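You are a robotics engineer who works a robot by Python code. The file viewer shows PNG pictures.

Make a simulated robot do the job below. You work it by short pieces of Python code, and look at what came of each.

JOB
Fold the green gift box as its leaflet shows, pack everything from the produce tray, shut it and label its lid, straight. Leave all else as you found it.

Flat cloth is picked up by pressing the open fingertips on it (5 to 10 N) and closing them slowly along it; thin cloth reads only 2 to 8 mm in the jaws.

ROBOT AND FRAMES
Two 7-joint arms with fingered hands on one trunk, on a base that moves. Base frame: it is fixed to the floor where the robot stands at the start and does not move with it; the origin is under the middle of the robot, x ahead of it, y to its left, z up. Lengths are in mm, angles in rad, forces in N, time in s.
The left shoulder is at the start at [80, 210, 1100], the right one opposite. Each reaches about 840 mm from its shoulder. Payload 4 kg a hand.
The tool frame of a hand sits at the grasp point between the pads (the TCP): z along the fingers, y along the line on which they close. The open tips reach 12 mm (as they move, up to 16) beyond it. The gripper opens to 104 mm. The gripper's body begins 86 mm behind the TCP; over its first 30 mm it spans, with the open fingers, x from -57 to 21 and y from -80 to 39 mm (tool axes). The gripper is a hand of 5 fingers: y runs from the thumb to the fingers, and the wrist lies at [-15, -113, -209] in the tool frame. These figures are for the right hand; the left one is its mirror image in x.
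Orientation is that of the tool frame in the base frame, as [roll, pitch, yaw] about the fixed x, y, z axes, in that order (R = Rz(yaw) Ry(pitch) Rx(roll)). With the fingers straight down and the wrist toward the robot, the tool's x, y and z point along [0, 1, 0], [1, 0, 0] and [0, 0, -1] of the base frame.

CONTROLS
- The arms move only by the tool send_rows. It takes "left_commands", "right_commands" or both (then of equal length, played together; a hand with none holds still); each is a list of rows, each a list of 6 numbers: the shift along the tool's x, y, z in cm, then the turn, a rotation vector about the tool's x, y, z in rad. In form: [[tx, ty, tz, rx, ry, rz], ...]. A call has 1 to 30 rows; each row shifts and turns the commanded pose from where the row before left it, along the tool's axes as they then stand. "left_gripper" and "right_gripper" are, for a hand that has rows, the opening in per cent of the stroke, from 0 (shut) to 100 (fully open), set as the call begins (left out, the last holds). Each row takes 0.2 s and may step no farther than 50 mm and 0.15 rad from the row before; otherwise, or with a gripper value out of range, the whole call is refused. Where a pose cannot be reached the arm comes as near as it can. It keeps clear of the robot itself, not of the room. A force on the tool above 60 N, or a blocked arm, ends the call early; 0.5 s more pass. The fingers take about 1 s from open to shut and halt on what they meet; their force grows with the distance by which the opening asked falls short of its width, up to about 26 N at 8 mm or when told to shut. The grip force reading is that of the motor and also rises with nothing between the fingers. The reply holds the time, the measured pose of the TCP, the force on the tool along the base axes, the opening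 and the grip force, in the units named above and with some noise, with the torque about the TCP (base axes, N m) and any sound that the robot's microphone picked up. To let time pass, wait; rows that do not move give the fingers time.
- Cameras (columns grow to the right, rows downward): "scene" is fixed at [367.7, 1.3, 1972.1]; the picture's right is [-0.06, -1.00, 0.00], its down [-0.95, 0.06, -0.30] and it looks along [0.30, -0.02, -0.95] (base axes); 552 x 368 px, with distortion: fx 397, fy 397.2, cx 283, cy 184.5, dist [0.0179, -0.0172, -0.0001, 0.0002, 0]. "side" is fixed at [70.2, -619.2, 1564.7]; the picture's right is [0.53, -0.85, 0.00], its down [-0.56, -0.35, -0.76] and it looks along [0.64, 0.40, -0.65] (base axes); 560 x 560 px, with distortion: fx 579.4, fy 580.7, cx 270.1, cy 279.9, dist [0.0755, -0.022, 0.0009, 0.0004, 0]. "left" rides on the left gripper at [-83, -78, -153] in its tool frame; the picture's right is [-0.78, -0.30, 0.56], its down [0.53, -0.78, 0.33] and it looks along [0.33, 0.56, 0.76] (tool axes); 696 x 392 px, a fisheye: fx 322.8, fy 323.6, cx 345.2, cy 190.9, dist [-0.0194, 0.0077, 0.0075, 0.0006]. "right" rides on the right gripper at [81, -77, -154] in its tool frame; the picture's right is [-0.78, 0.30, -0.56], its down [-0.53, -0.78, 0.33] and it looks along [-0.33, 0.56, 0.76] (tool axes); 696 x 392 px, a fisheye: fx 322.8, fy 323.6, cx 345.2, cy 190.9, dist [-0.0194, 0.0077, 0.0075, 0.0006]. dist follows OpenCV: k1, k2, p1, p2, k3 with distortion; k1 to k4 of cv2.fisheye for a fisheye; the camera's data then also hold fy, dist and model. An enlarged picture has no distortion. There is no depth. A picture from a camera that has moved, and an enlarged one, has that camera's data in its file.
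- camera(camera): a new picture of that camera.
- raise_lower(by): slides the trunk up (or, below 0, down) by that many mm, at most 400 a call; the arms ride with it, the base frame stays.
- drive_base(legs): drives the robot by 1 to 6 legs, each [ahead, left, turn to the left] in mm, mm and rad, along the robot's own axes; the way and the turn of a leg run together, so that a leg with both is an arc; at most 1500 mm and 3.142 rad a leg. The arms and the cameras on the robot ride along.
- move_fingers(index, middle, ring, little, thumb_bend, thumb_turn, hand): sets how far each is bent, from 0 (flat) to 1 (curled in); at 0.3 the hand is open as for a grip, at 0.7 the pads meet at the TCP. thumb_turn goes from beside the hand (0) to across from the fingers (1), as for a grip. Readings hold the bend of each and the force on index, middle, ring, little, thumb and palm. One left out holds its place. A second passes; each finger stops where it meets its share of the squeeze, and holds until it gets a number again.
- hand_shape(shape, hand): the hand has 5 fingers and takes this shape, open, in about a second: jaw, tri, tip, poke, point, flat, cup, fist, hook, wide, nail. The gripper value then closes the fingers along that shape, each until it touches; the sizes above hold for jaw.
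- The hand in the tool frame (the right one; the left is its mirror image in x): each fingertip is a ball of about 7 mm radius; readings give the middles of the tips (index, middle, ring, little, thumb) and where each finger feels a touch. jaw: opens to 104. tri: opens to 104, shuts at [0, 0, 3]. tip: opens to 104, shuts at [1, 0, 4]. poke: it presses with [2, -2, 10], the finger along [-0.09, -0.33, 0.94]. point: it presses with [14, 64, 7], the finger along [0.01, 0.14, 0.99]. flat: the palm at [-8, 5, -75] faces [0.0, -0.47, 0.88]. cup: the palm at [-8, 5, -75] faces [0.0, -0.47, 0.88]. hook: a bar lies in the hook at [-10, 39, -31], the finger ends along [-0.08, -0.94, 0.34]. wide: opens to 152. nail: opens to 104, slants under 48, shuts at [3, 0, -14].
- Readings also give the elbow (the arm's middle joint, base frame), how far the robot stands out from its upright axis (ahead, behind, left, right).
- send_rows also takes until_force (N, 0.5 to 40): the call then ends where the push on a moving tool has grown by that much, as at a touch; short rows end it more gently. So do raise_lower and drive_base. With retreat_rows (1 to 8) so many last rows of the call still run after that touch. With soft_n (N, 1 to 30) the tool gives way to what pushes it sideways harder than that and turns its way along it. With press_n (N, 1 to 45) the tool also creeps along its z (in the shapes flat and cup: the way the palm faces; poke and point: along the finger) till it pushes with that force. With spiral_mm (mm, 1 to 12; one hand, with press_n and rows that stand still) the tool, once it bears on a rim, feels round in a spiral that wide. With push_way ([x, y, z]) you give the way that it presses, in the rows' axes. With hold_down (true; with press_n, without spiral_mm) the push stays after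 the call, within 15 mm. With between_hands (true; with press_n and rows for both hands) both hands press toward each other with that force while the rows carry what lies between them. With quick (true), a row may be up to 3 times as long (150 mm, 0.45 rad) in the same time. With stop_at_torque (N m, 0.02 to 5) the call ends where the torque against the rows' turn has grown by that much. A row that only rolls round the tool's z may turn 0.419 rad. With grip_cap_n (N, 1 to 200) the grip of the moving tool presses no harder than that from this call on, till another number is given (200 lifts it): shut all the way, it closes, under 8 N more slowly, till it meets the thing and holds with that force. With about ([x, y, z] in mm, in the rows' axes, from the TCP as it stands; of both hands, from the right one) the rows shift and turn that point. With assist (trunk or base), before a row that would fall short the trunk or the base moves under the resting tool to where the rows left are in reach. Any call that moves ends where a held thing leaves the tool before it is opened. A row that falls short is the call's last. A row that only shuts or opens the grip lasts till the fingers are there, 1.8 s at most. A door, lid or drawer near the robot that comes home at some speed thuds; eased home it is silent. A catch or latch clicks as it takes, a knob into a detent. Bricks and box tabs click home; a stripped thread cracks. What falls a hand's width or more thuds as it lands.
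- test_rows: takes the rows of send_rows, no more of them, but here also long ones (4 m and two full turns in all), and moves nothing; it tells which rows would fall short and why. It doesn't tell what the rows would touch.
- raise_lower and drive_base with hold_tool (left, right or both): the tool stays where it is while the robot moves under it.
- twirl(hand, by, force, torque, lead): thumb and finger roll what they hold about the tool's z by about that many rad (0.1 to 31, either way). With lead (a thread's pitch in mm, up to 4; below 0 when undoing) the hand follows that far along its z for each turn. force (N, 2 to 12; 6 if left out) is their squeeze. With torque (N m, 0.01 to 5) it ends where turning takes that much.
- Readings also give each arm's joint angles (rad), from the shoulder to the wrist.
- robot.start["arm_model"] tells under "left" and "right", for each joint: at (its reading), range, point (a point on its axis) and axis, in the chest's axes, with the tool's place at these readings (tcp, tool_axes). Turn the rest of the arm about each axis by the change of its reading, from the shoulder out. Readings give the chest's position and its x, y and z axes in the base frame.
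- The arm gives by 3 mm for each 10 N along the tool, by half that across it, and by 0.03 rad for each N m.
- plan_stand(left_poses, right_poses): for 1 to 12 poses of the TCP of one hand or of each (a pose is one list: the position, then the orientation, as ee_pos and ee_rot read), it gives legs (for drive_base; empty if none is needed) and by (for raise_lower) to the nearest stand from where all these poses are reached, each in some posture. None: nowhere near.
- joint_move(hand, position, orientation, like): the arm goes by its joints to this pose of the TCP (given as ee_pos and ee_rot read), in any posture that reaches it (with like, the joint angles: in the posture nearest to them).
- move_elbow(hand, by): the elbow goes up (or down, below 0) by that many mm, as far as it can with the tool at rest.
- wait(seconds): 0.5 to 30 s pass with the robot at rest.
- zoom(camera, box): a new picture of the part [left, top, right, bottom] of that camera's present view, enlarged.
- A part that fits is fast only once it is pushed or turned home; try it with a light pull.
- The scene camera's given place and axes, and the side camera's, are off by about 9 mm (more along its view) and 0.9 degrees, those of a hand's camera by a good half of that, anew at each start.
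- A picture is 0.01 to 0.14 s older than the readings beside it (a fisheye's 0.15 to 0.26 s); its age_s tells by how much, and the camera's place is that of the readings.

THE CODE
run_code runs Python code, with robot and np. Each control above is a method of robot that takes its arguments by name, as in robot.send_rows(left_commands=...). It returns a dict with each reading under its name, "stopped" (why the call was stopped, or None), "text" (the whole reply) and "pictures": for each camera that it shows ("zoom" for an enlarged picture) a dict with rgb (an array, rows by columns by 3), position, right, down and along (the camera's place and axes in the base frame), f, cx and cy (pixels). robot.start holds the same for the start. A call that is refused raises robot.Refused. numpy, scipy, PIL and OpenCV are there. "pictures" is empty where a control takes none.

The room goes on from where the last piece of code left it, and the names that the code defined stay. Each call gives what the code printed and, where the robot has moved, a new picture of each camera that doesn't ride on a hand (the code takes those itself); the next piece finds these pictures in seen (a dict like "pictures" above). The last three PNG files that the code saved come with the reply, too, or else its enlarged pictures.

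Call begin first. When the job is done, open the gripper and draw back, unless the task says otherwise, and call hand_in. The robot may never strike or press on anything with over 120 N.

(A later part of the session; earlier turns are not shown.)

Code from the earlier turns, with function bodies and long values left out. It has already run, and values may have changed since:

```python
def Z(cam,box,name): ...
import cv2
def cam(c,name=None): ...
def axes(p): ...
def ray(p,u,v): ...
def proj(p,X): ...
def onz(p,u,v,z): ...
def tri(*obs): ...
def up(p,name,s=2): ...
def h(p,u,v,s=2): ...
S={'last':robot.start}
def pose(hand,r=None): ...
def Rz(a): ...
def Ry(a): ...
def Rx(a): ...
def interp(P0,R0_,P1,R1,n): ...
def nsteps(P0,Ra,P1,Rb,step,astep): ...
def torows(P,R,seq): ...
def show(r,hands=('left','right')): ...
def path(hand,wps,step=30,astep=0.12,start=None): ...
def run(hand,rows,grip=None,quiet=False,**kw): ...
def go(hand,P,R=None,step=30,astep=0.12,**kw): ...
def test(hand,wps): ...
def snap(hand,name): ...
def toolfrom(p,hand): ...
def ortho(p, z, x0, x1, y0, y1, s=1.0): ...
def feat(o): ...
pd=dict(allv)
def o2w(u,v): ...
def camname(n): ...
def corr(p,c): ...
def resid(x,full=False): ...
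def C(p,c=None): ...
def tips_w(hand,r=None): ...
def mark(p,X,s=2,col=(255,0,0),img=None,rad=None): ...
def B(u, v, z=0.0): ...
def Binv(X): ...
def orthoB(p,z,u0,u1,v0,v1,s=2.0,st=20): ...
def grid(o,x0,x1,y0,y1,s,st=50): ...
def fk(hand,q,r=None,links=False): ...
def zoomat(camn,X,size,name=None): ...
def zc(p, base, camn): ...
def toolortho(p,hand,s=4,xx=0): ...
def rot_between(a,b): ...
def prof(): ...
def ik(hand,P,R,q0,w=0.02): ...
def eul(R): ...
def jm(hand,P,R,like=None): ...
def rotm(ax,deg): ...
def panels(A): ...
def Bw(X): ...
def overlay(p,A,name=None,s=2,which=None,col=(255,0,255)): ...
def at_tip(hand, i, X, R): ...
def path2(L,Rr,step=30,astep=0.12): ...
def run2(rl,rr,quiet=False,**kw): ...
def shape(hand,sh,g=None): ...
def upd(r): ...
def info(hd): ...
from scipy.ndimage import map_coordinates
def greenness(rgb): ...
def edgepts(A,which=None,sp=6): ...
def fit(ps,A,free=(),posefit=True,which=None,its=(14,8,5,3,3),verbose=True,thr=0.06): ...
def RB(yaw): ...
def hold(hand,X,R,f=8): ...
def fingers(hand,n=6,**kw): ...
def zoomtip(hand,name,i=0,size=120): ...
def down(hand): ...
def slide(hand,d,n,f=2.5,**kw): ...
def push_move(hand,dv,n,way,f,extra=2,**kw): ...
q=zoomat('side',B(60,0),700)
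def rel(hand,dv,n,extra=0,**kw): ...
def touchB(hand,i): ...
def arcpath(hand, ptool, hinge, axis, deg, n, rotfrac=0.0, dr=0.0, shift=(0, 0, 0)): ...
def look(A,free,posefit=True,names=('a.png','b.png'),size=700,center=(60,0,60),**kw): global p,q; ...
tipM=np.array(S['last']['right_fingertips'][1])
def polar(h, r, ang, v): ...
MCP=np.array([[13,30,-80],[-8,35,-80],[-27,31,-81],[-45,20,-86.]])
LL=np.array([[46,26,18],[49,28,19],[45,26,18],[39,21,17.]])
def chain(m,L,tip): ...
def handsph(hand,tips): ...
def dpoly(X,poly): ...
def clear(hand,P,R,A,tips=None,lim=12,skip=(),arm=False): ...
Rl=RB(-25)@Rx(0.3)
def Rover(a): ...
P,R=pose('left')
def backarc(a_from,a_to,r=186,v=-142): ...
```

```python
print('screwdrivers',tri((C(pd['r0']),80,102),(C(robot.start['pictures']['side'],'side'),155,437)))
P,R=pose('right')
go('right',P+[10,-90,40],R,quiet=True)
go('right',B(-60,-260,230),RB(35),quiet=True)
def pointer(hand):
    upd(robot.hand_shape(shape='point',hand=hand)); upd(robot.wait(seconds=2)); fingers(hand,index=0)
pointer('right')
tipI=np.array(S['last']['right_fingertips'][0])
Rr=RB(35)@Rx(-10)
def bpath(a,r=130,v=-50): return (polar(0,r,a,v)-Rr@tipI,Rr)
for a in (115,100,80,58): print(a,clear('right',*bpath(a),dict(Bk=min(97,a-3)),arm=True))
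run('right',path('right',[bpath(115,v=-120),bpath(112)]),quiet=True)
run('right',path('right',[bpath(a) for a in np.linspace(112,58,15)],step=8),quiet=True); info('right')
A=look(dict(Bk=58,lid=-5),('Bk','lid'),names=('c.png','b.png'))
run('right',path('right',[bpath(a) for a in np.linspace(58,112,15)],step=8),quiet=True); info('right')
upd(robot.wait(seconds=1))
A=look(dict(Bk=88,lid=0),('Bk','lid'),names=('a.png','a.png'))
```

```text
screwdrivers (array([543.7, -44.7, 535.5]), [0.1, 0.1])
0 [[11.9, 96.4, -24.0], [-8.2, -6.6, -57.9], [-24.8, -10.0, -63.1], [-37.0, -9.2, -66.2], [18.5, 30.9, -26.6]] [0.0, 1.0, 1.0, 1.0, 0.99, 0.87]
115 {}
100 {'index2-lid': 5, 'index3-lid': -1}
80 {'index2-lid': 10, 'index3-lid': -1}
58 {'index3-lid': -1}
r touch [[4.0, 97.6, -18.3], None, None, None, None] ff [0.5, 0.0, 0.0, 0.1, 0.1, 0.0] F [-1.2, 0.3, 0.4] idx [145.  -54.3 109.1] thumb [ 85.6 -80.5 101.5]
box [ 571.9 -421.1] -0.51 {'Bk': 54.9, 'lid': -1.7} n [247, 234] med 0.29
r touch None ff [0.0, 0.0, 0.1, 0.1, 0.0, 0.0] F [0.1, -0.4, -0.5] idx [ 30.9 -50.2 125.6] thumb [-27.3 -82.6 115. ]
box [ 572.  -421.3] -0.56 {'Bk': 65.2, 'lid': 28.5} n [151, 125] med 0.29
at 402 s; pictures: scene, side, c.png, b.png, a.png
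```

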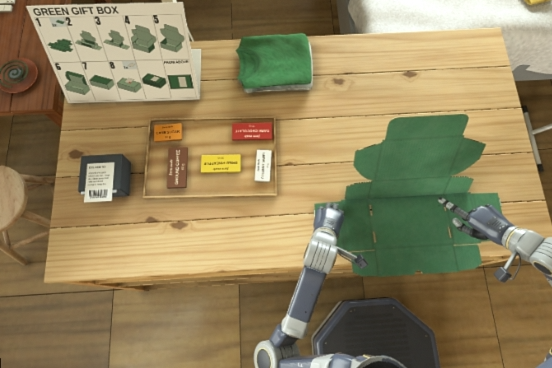

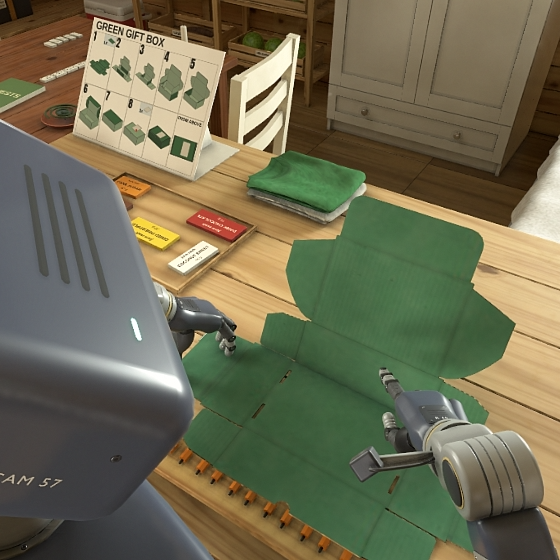

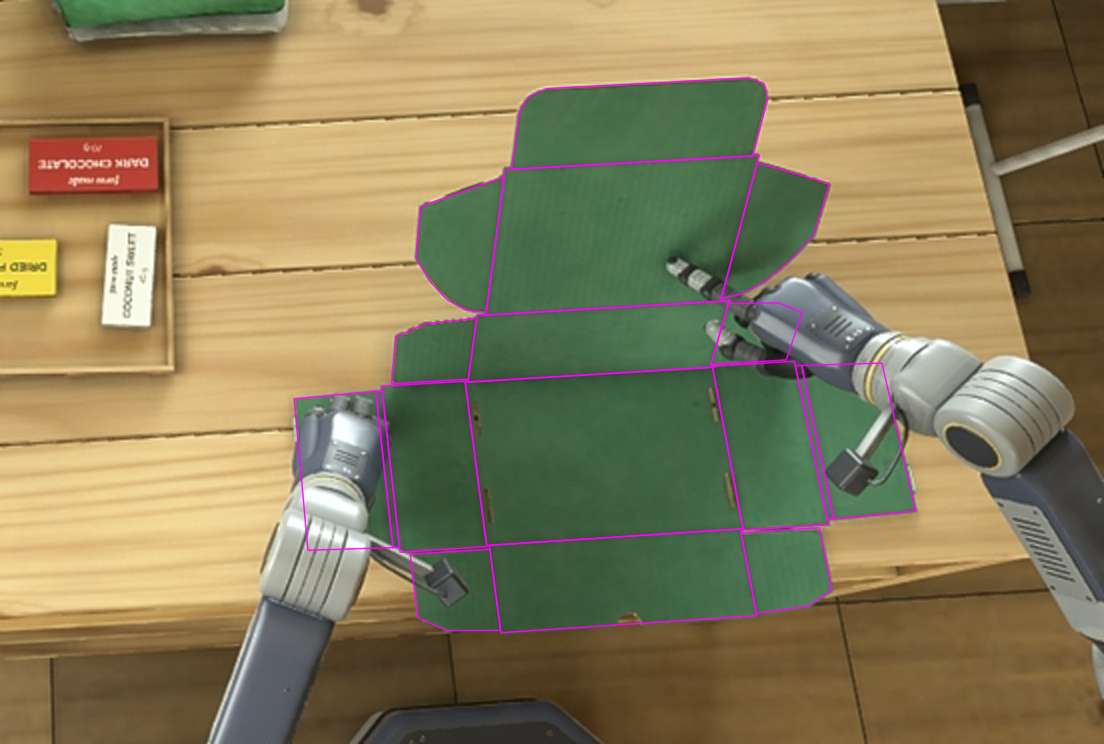

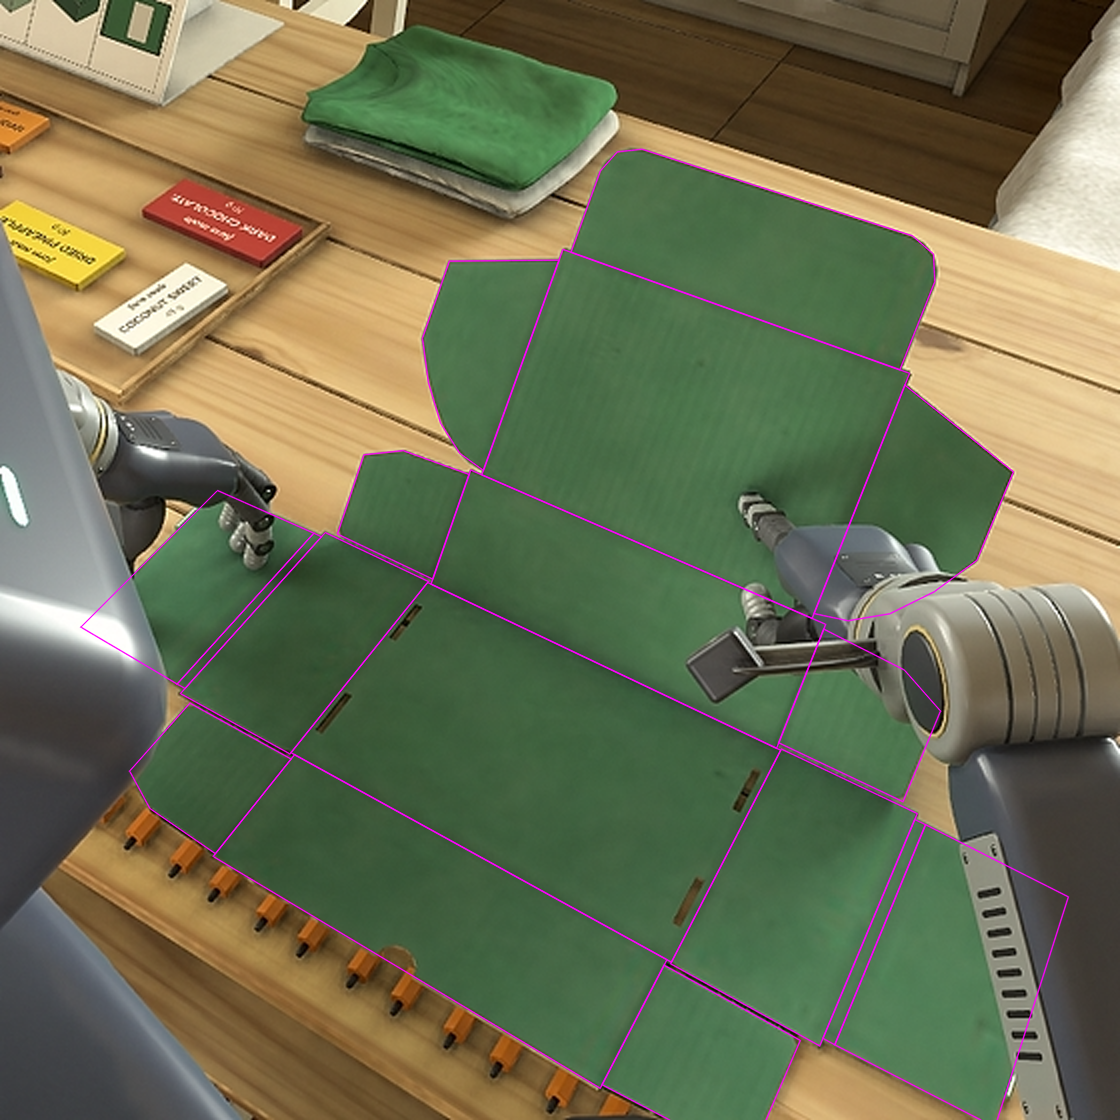

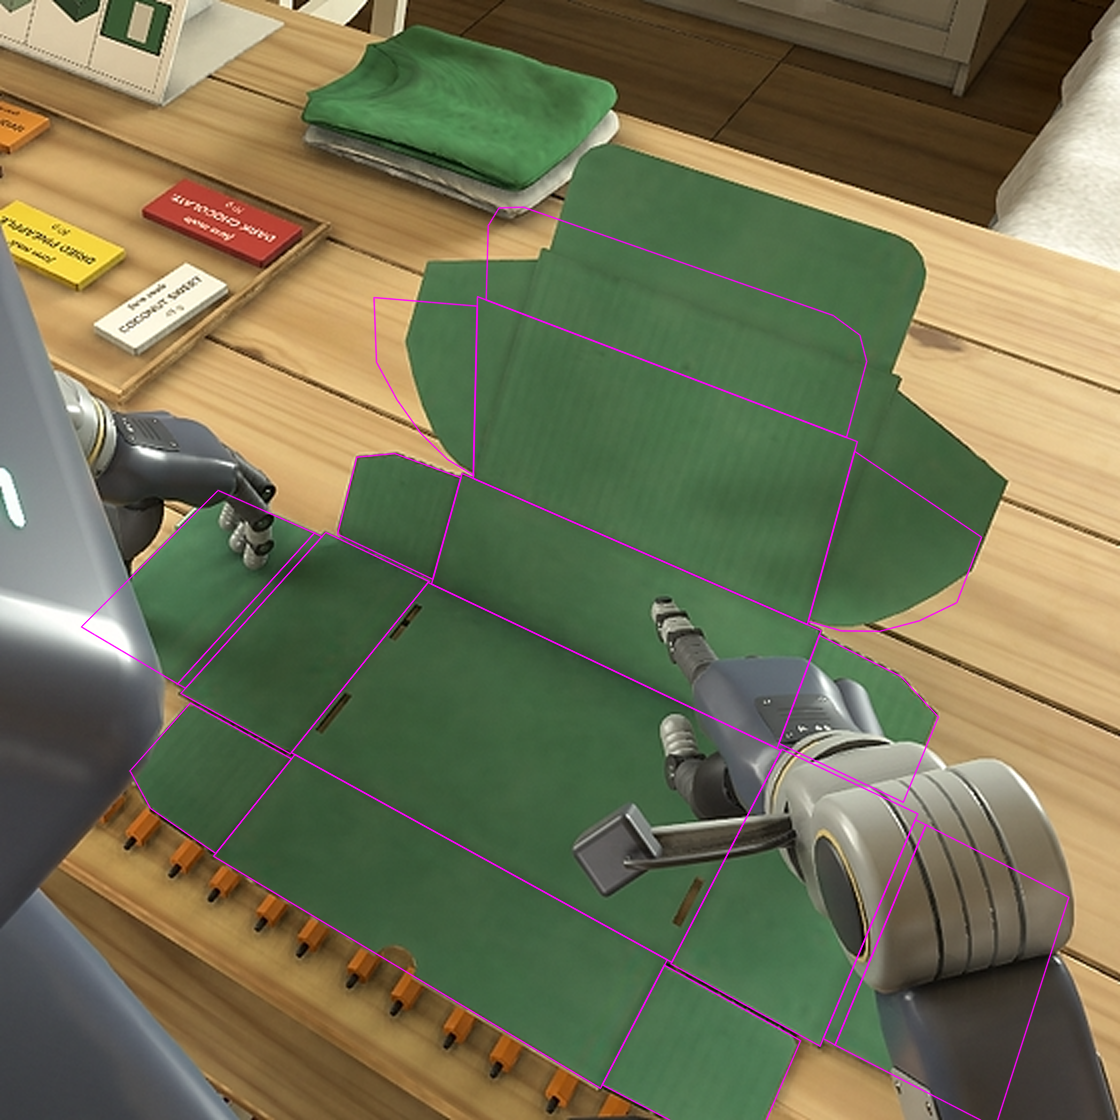

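```python
A=look(dict(Bk=63,lid=0),('Bk','lid'),names=('a.png','a.png'))
go('right',at_tip('right',0,B(-150,-130,130),Rr),Rr,quiet=True)
P,R=pose('left'); go('left',P+[0,0,50],R,quiet=True)
Rl=RB(-75)@Rx(0.3)
for a in (90,125): print(clear('left',B(5,55,13),Rl,dict(Bk=63,F=a),skip=('base',),lim=20,arm=True))
go('left',B(5,55,60),Rl,quiet=True)
hold('left',B(5,55,2),Rl,f=18)
Rr=RB(35)@Rx(-12)
def fpath(a,r=60,v=-35,off=8.3):
    # ball centre on the outer face of the front wall at angle a
    t=np.radians(a); u=-76.5-r*np.cos(t)-off*np.sin(t); w=1.5+r*np.sin(t)-off*np.cos(t)
    return (B(u,v,w)-Rr@tipI,Rr)
for a in (-20,-8,0,20,45,90,122): print(a,fpath(a)[0]+Rr@tipI,clear('right',*fpath(a),dict(Bk=63,F=max(a,0)),arm=True))
```

```text
box [ 571.9 -421. ] -0.54 {'Bk': 64.4, 'lid': -1.8} n [265, 237] med 0.29
{'little3-Bk': 20, 'thumb2-sL': 18, 'thumb3-sL': 14, 'index2-table': 18, 'index3-table': 2, 'middle2-table': 15, 'middle3-table': 1, 'ring3-table': 5, 'little3-table': 20, 'thumb2-table': 18, 'thumb3-table': 2}
{'thumb1-F': 0, 'thumb2-F': 2, 'little3-Bk': 20, 'thumb1-eFL': 10, 'thumb2-eFL': 12, 'thumb2-sL': 18, 'thumb3-sL': 14, 'index2-table': 18, 'index3-table': 2, 'middle2-table': 15, 'middle3-table': 1, 'ring3-table': 5, 'little3-table': 20, 'thumb2-table': 18, 'thumb3-table': 2}
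l touch [[-10.1, 47.2, 10.2], [7.5, 43.2, 10.8], None, None, [-4.4, -49.8, 10.7]] ff [0.7, 8.6, 0.0, 0.0, 9.2, 0.0] F [-0.2, -1.0, 19.6] idx [11.2 11.5 10.7] thumb [-5.4 98.3 11.1]
-20 [ 441.5 -454.8  793.2] {'index1-F': -7, 'index2-F': -7, 'index3-F': 4, 'ring1-F': 6, 'little1-F': 10, 'palm-F': 9, 'ring1-eFR': 9, 'little1-eFR': 7, 'palm-eFR': 7, 'IK': 15}
-8 [ 436.8 -454.7  804.9] {'index1-F': 5, 'index2-F': -8, 'index3-F': -8, 'little1-eFR': 12, 'IK': 15}
0 [ 435.1 -454.7  813.2] {'index2-F': -2, 'index3-F': -8, 'IK': 14}
20 [ 435.9 -454.7  834.2] {'index1-F': 10, 'index2-F': -5, 'index3-F': -7, 'IK': 9}
45 [ 446.8 -454.8  858.1] {'index2-F': -5, 'index3-F': -5, 'IK': 1}
90 [ 486.8 -455.2  881.5] {'index2-F': 8, 'index3-F': -1}
122 [ 519.8 -455.5  876.8] {'index3-F': 0}
at 412 s; pictures: scene, side, a.png
```

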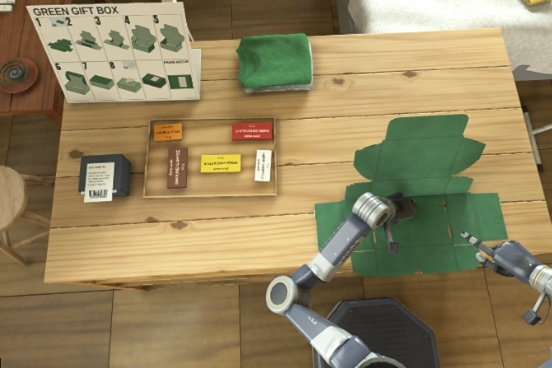

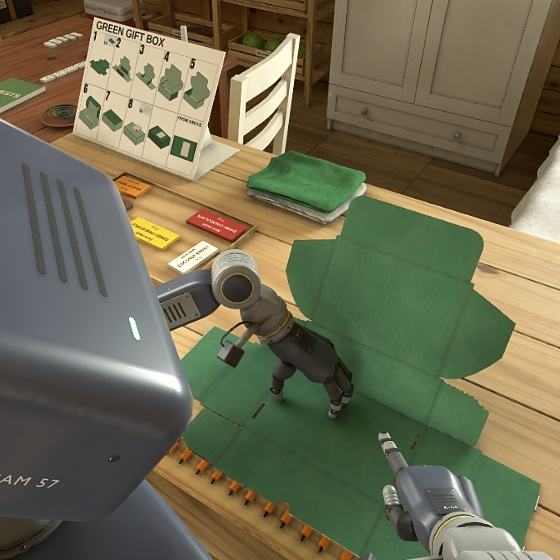

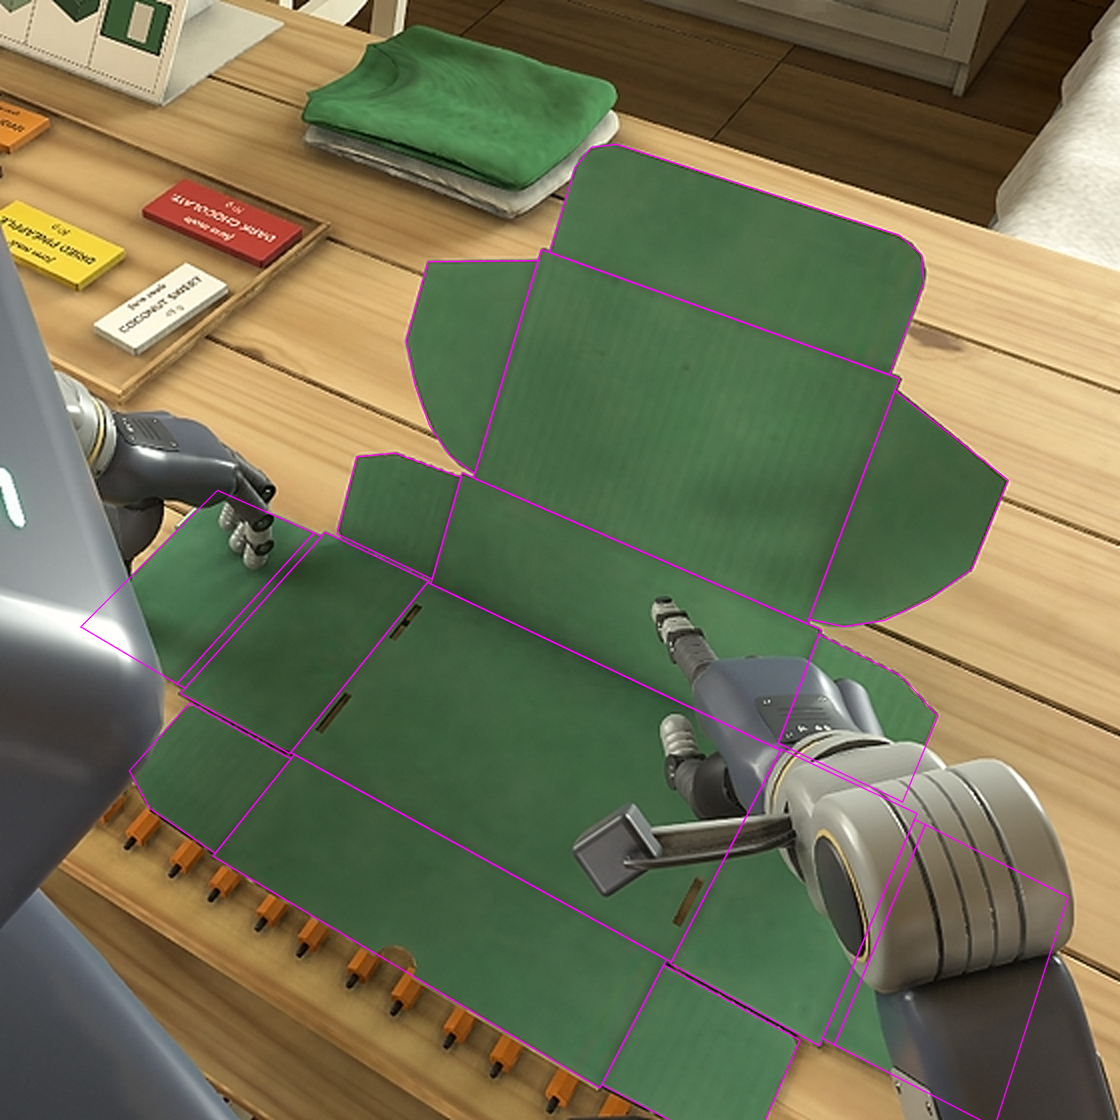

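```python
P,R=pose('left'); go('left',P+[0,0,30],R,quiet=True)
r=upd(robot.raise_lower(by=90)); r=upd(robot.drive_base(legs=[[-50,-15,0]])); print(r['robot x, y, heading'],r['chest position'])
Rl=RB(-80)@Rx(0.3)
go('left',B(20,50,70),Rl,quiet=True)
hold('left',B(20,50,2),Rl,f=20)
print(clear('left',*pose('left'),dict(Bk=64,F=125),skip=('base',),lim=15))
def fpath(a,r=60,v=-45,off=8.3):
    t=np.radians(a); u=-76.5-r*np.cos(t)-off*np.sin(t); w=1.5+r*np.sin(t)-off*np.cos(t)
    R=RB(25)@Rx(np.interp(a,[20,100],[-26,-5]))
    return (B(u,v,w)-R@tipI,R)
for a in (-15,-8,0,20,45,90,122): print(a,fpath(a)[0]+fpath(a)[1]@tipI,clear('right',*fpath(a),dict(Bk=63,F=max(a,0)),arm=True))
P0,R_=fpath(-15)
wps=[(P0+[-45,0,110],R_),(P0+[-45,0,0],R_),(P0,R_)]
test('right',wps+[fpath(a) for a in (0,45,90,122)]);
```

```text
[60.9, -416.6, 0.002] [62.2, -417.1, 1208.1]
l touch [None, [9.6, 43.0, 11.9], None, None, [-5.6, -50.1, 10.9]] ff [0.3, 13.0, 0.0, 0.0, 6.7, 0.1] F [-1.6, 0.5, 19.5] idx [18.7  5.9 10.3] thumb [ 9.  93.1 10.6]
{'little3-Bk': 12, 'index3-table': 3, 'middle3-table': 5, 'ring3-table': 7, 'thumb3-table': 3}
-15 [ 439.2 -464.7  798. ] {'index1-F': 3, 'index2-F': -2, 'index3-F': 2, 'IK': 39}
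-8 [ 436.7 -464.7  804.9] {'index1-F': 6, 'index2-F': -8, 'index3-F': -5, 'IK': 40}
0 [ 435.  -464.7  813.2] {'index1-F': 11, 'index2-F': -5, 'index3-F': -7, 'IK': 39}
20 [ 435.8 -464.7  834.2] {'index2-F': -8, 'index3-F': -8, 'IK': 36}
45 [ 446.7 -464.8  858.1] {'index2-F': -3, 'index3-F': -3, 'IK': 18}
90 [ 486.7 -465.2  881.5] {'index2-F': 8, 'index3-F': -1}
122 [ 519.7 -465.5  876.8] {'index3-F': 0}
right hand would fall short: row 1, 2, 3, 4, 5, 6 (row 1: the arm would meet the robot's body; short by 178.0 mm and 0.314 rad; another posture of the arm reaches the last pose; with assist the robot looks for a place from which the rows are in reach)
right fingertips at the last pose, as now bent (base frame): [[523.0, -464.0, 879.0], [434.0, -528.0, 902.0], [437.0, -544.0, 906.0], [443.0, -554.0, 911.0], [459.0, -486.0, 874.0]]
at 423 s; pictures: scene, side
```

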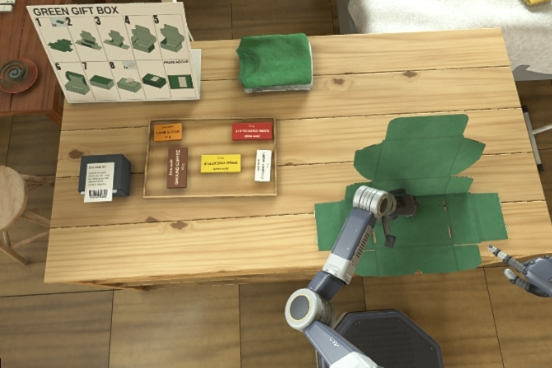

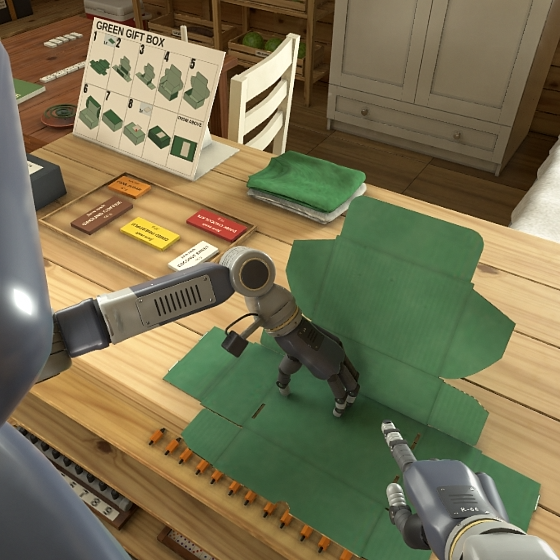

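```python
go('right',B(-130,-150,130),RB(15),quiet=True)
def thumbhook(hand):
    upd(robot.hand_shape(shape='nail',hand=hand)); run(hand,[[0]*6]*8,grip=43,quiet=True); upd(robot.wait(seconds=1))
    fingers(hand,index=0,middle=0,ring=0,little=0)
thumbhook('right')
tipT=np.array(S['last']['right_fingertips'][4])
def fpath(a,r=64,v=-70,off=8.8):
    t=np.radians(a); u=-76.5-r*np.cos(t)-off*np.sin(t); w=1.5+r*np.sin(t)-off*np.cos(t)
    R=RB(5)@Rx(np.interp(a,[0,60],[-16,-5]))
    return (B(u,v,w)-R@tipT,R)
for a in (-10,0,20,45,90,122): print(a,fpath(a)[0]+fpath(a)[1]@tipT,clear('right',*fpath(a),dict(Bk=63,F=max(a,0)),arm=True))
P0,R_=fpath(-8)
wps=[(P0+[-32,0,70],R_),(P0+[-32,0,0],R_),(P0,R_)]
print(clear('right',*wps[1],dict(Bk=63),arm=True))
test('right',wps+[fpath(a) for a in (0,45,90,122)]);
```

```text
3 [[11.3, 97.1, -24.7], [-11.1, 109.8, -22.0], [-33.0, 98.5, -23.7], [-53.4, 75.5, -35.7], [0.7, -30.3, -14.1]] [0.0, 0.0, 0.0, 0.0, 0.39, 1.0]
-10 [ 433.2 -489.7  801.7] {'thumb2-F': 1, 'thumb3-F': 5}
0 [ 430.7 -489.7  812.7] {'thumb2-F': 1, 'thumb3-F': -5}
20 [ 431.6 -489.7  835.1] {'thumb2-F': 5, 'thumb3-F': -1}
45 [ 443.3 -489.8  860.5] {'thumb2-F': 10, 'thumb3-F': 0}
90 [ 485.9 -490.2  885.5] {'thumb3-F': 0}
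122 [ 521.2 -490.5  880.4] {'thumb3-F': 0}
{}
every row is in reach
right fingertips at the last pose, as now bent (base frame): [[645.0, -471.0, 904.0], [659.0, -493.0, 902.0], [650.0, -515.0, 903.0], [628.0, -537.0, 913.0], [521.0, -491.0, 882.0]]
at 436 s; pictures: scene, side
```

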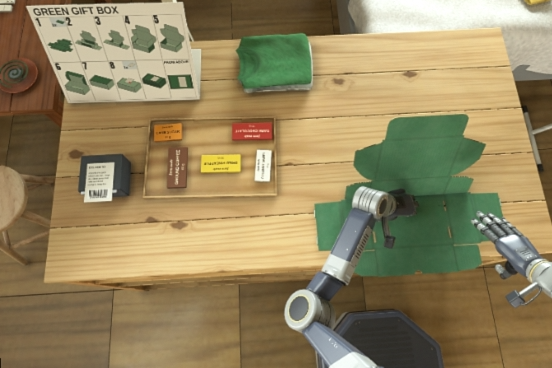

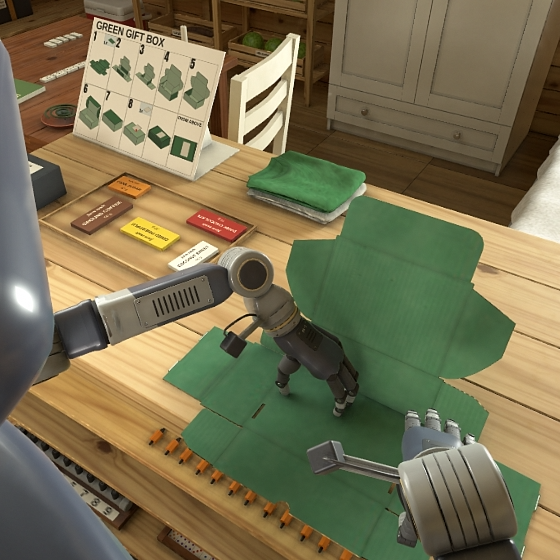

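```python
run('right',path('right',wps[:1]),quiet=True)
run('right',path('right',wps[1:],step=10),quiet=True); info('right')
p=zoomtip('right','c.png',i=4,size=160)
run('right',path('right',[fpath(a) for a in np.arange(-4,21,4)],step=6),quiet=True); info('right'); info('left')
run('right',path('right',[fpath(a) for a in np.arange(24,61,4)],step=6),quiet=True); info('right'); info('left')
A=look(dict(Bk=64,lid=-2,F=60),('F',))
```

```text
r touch [None, None, None, None, [-4.4, -40.1, -33.4]] ff [0.0, 0.0, 0.0, 0.0, 0.8, 0.2] F [-0.9, 0.0, 1.0] idx [-22.7 -50.7  30. ] thumb [-141.2  -72.4  -15.5]
r touch [None, None, None, None, [1.1, -28.6, -18.9]] ff [0.0, 0.1, 0.0, 0.0, 4.6, 0.0] F [0.6, -0.5, -3.8] idx [-15.9 -46.9  53.2] thumb [-137.1  -68.2   15.2]
l touch [None, [8.1, 43.5, 12.0], None, None, [-4.2, -49.2, 11.0]] ff [0.0, 14.9, 0.1, 0.1, 5.3, 0.1] F [-3.7, 3.8, 20.1] idx [19.8  5.7 10.9] thumb [11.1 94.7 10.9]
r touch [None, None, None, None, [0.6, -27.0, -16.6]] ff [0.1, 0.2, 0.1, 0.0, 4.3, 0.1] F [-2.0, -1.4, -3.8] idx [  7.9 -49.6  72.4] thumb [-118.5  -72.3   51.1]
l touch [None, [8.7, 44.8, 12.6], None, None, [-3.6, -49.4, 11.5]] ff [0.1, 12.4, 0.0, 0.0, 6.0, 0.0] F [-0.7, 0.8, 18.4] idx [19.6  6.  10.9] thumb [10.1 92.8 11.5]
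box [ 573.3 -422.2] 0.32 {'F': 55.6} n [289, 269] med 0.5
at 445 s; pictures: scene, side, c.png, a.png, b.png
```

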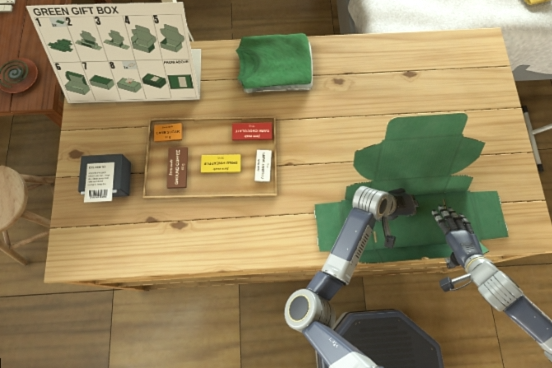

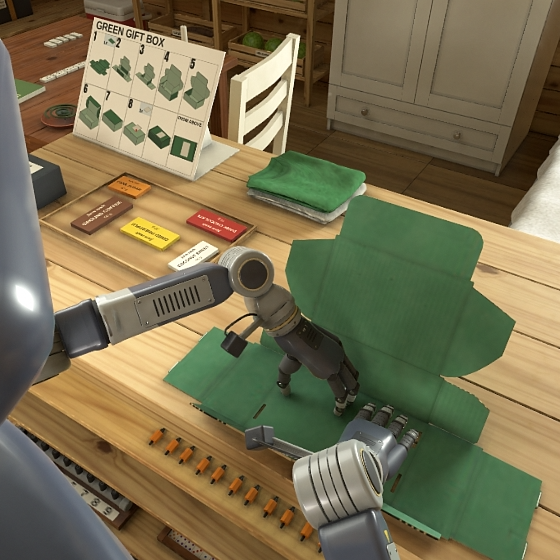

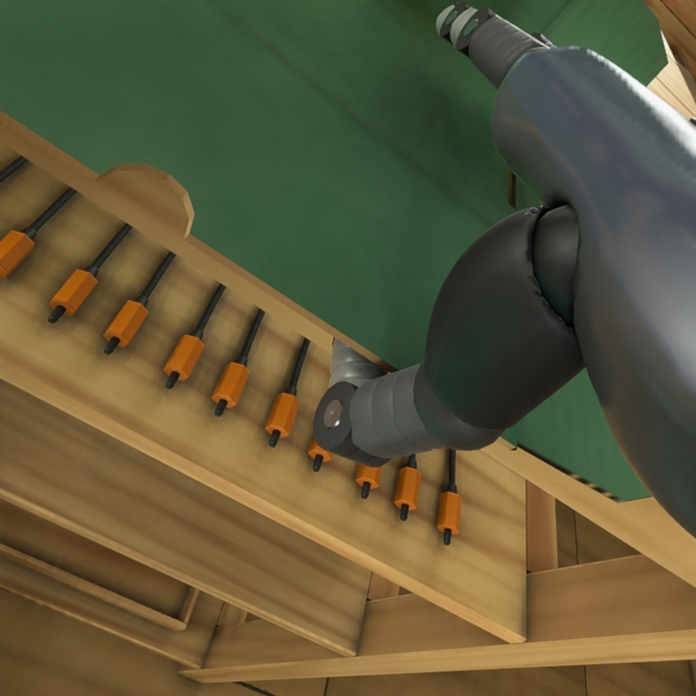

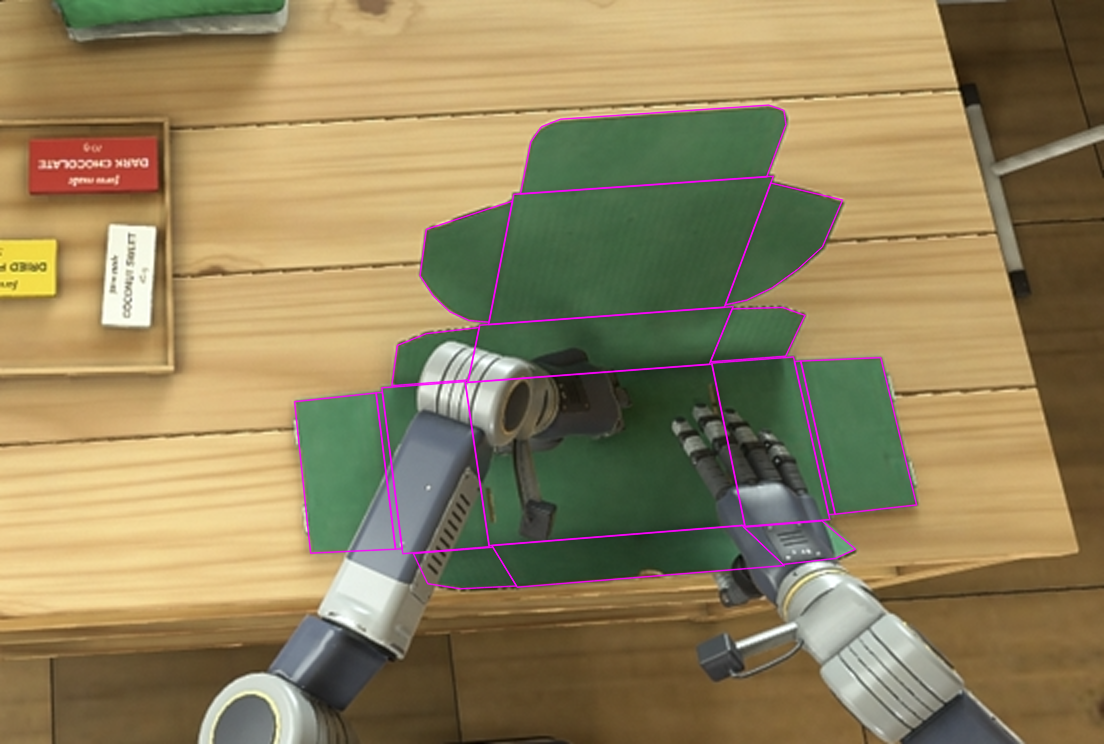

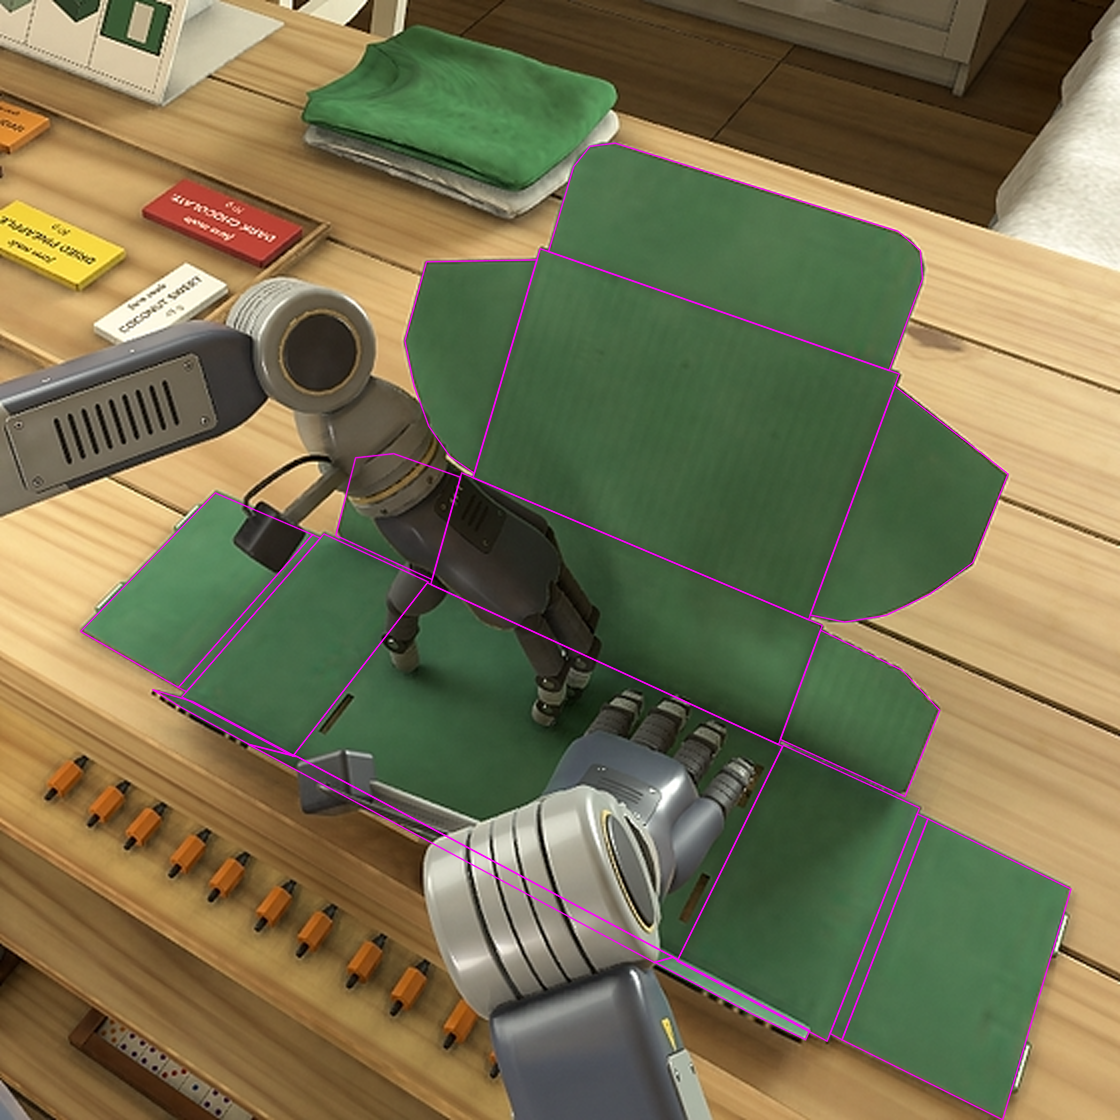

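```python
def farc(a0,a1):
    n=max(1,int(abs(a1-a0)/4)); return run('right',path('right',[fpath(a) for a in np.linspace(a0,a1,n+1)[1:]],step=8),quiet=True)
farc(60,116); info('right'); info('left')
A=look(dict(Bk=64,lid=-2,F=112),('F',),names=('c.png','b.png'))
farc(116,66); info('right')
upd(robot.wait(seconds=1))
A=look(dict(Bk=64,lid=-2,F=82),('F',),names=('a.png','a.png'))
```

```text
r touch [None, None, None, None, [-1.3, -26.7, -6.0]] ff [0.1, 0.0, 0.0, 0.0, 3.7, 0.1] F [-3.7, 1.1, -0.2] idx [ 67.6 -48.1  87. ] thumb [-58.6 -67.4  64.7]
l touch [None, [8.2, 44.1, 12.4], None, None, [-4.5, -49.9, 11.6]] ff [0.1, 14.1, 0.1, 0.0, 6.3, 0.0] F [1.8, -0.4, 19.9] idx [20.6  6.5 11.1] thumb [11.8 93.6 11.4]
box [ 573.3 -422.3] 0.38 {'F': 83.8} n [374, 317] med 0.39
r touch None ff [0.1, 0.0, 0.0, 0.0, 0.0, 0.0] F [0.5, 0.1, 0.1] idx [ 15.5 -47.9  77.2] thumb [-109.2  -69.3   57. ]
box [ 573.4 -422.3] 0.38 {'F': 76.4} n [289, 300] med 0.5
at 452 s; pictures: scene, side, c.png, b.png, a.png
```

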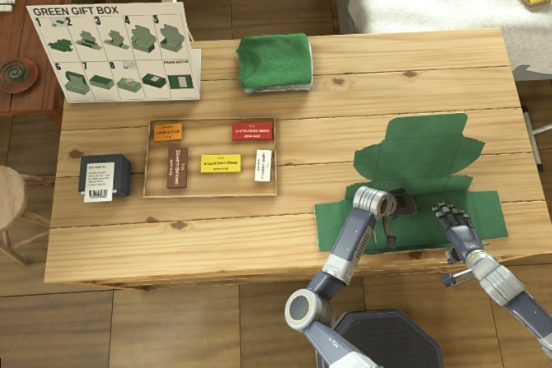

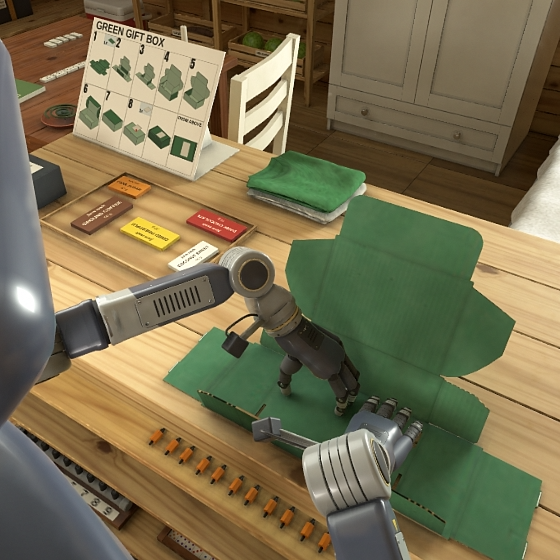

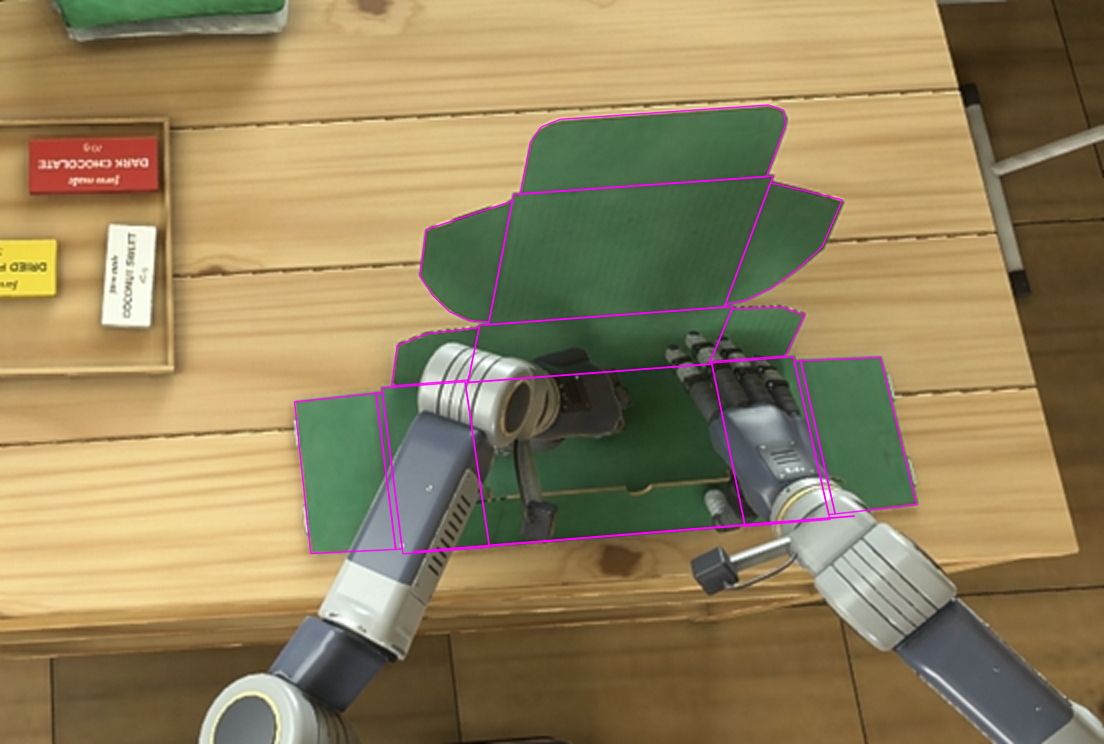

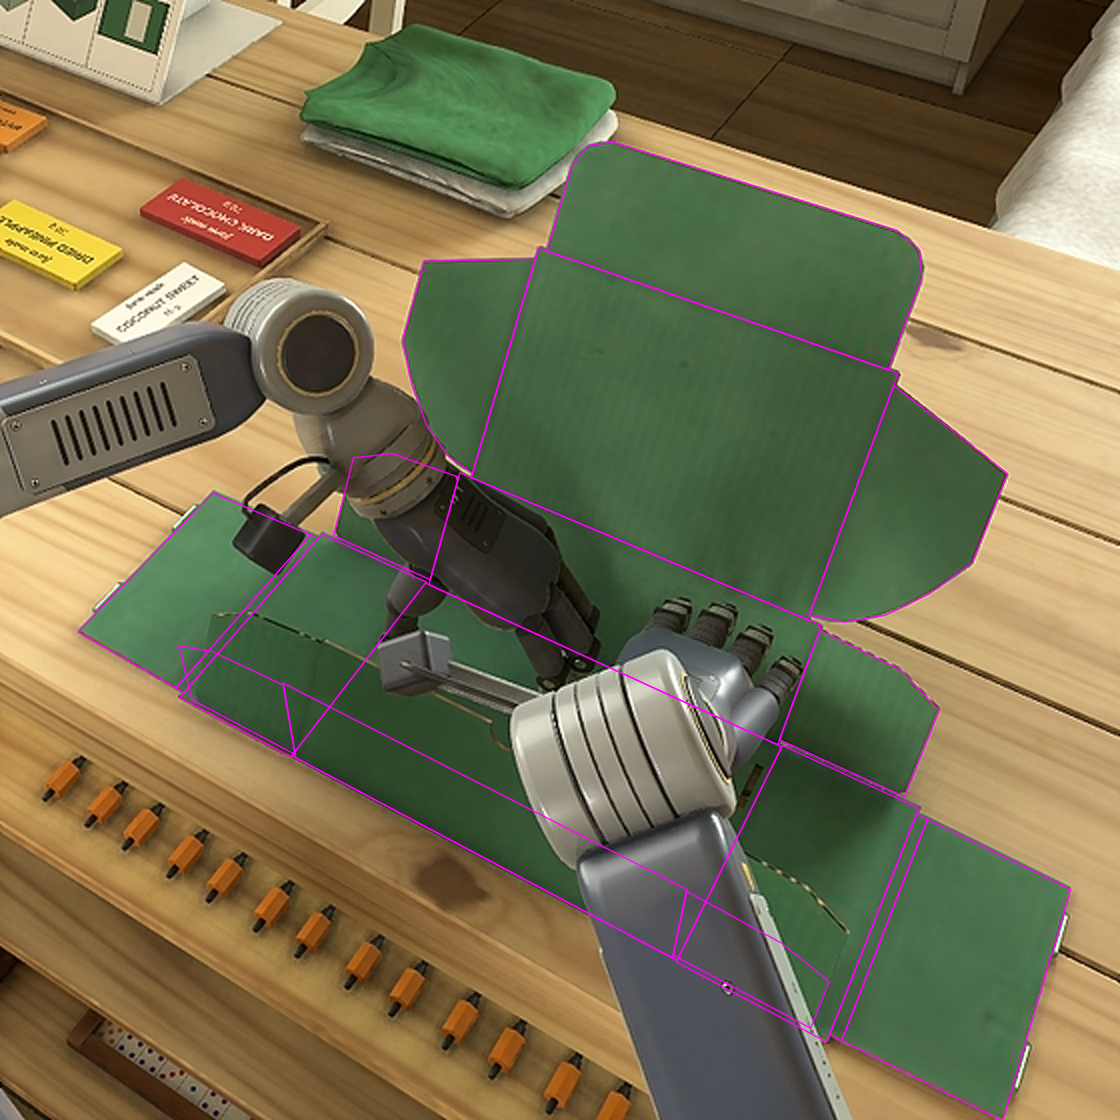

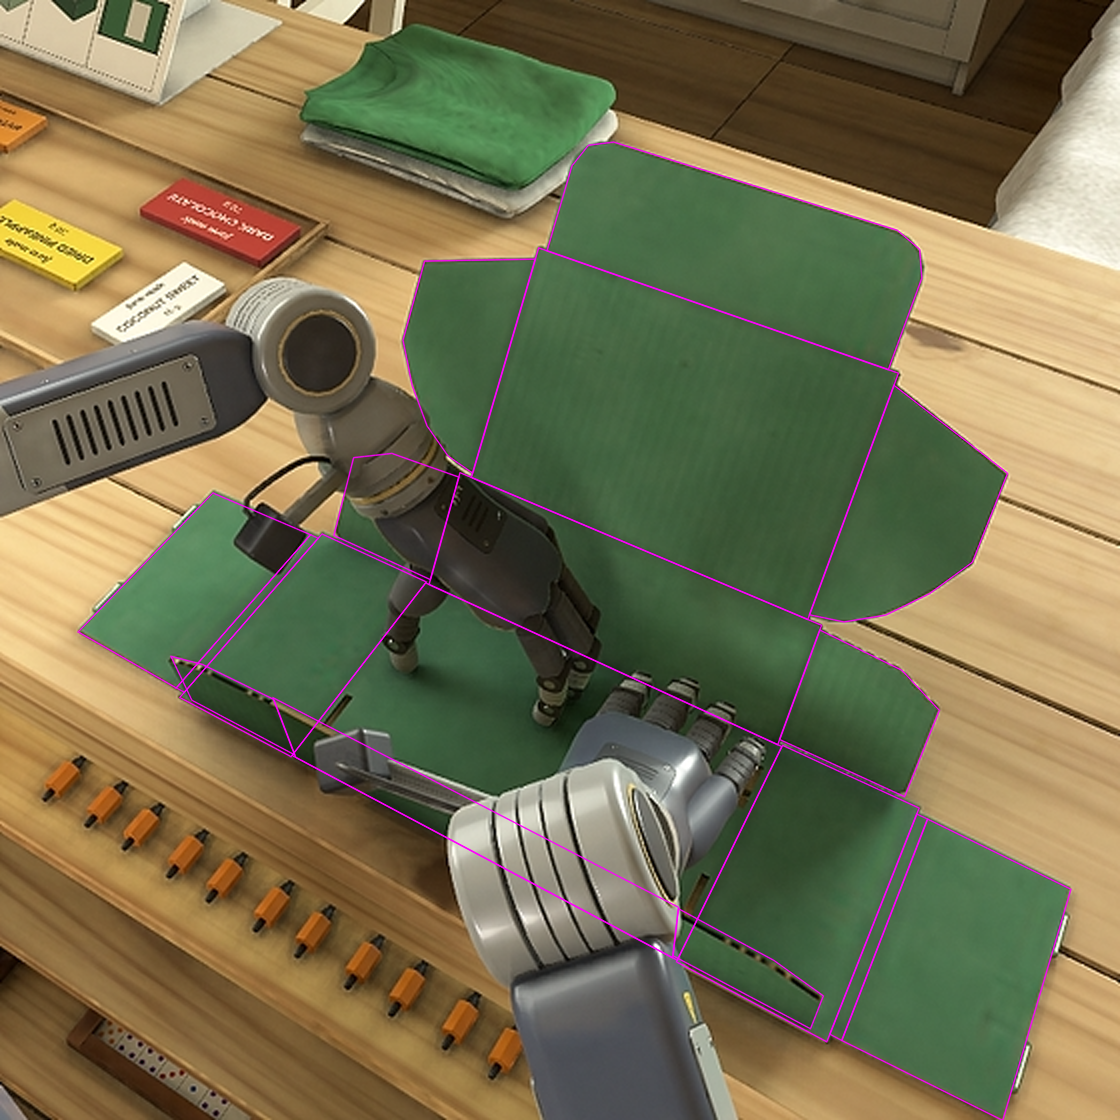

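```python
EDG={'F':[('F',2,3)],'Bk':[('eBL',3,4),('eBR',3,4)],'eFL':[('eFL',2,3),('eFL',3,4)],'eFR':[('eFR',2,3),('eFR',3,4)],'eBL':[('eBL',2,3),('eBL',3,4)],'eBR':[('eBR',2,3),('eBR',3,4)]}
def scan(ps,A,key,lo,hi,edges=None,st=0.5):
    out=[]
    for p in ps:
        g=greenness(p['rgb']); ridge=cv2.morphologyEx(g,cv2.MORPH_BLACKHAT,np.ones((7,7),np.uint8)); ridge=np.minimum(cv2.GaussianBlur(ridge,(0,0),0.8),0.15); sc=[]
        an=np.arange(lo,hi,st)
        for a in an:
            pn=panels({**A,key:a}); X=np.vstack([np.linspace(pn[n][i],pn[n][j],30) for n,i,j in (edges or EDG[key])])
            uv=proj(p,Bw(X)); sc.append(map_coordinates(ridge,[uv[:,1],uv[:,0]],order=1).mean())
        k=int(np.argmax(sc)); out.append((float(an[k]),round(float(sc[k]),3)))
    return out
print(scan([p,q],A,'F',60,130))
farc(66,126); info('right'); info('left')
A=look(dict(Bk=64,lid=-2,F=122),(),posefit=False,names=('c.png','c.png')); print(scan([p,q],A,'F',60,140))
farc(126,72); info('right')
upd(robot.wait(seconds=1))
A=look(dict(Bk=64,lid=-2,F=87),(),posefit=False); print(scan([p,q],A,'F',60,130))
```

```text
[(71.5, 0.019), (75.0, 0.031)]
r touch [None, None, None, None, [-0.9, -26.8, -6.7]] ff [0.0, 0.0, 0.1, 0.0, 4.0, 0.1] F [-3.3, 0.3, 1.0] idx [ 77.4 -50.3  81.8] thumb [-48.6 -70.1  59.3]
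l touch [None, [7.7, 43.7, 12.1], None, None, [-3.6, -50.0, 11.1]] ff [0.1, 14.1, 0.0, 0.1, 6.0, 0.0] F [3.1, -1.1, 20.5] idx [20.7  6.4 10.8] thumb [12.4 94.7 11. ]
[(125.0, 0.099), (125.5, 0.037)]
r touch None ff [0.0, 0.0, 0.0, 0.0, 0.0, 0.1] F [-0.6, -0.2, 0.3] idx [ 22.1 -47.6  78. ] thumb [-102.1  -70.4   56.8]
[(78.5, 0.011), (84.0, 0.054)]
at 459 s; pictures: scene, side, c.png, a.png, b.png
```

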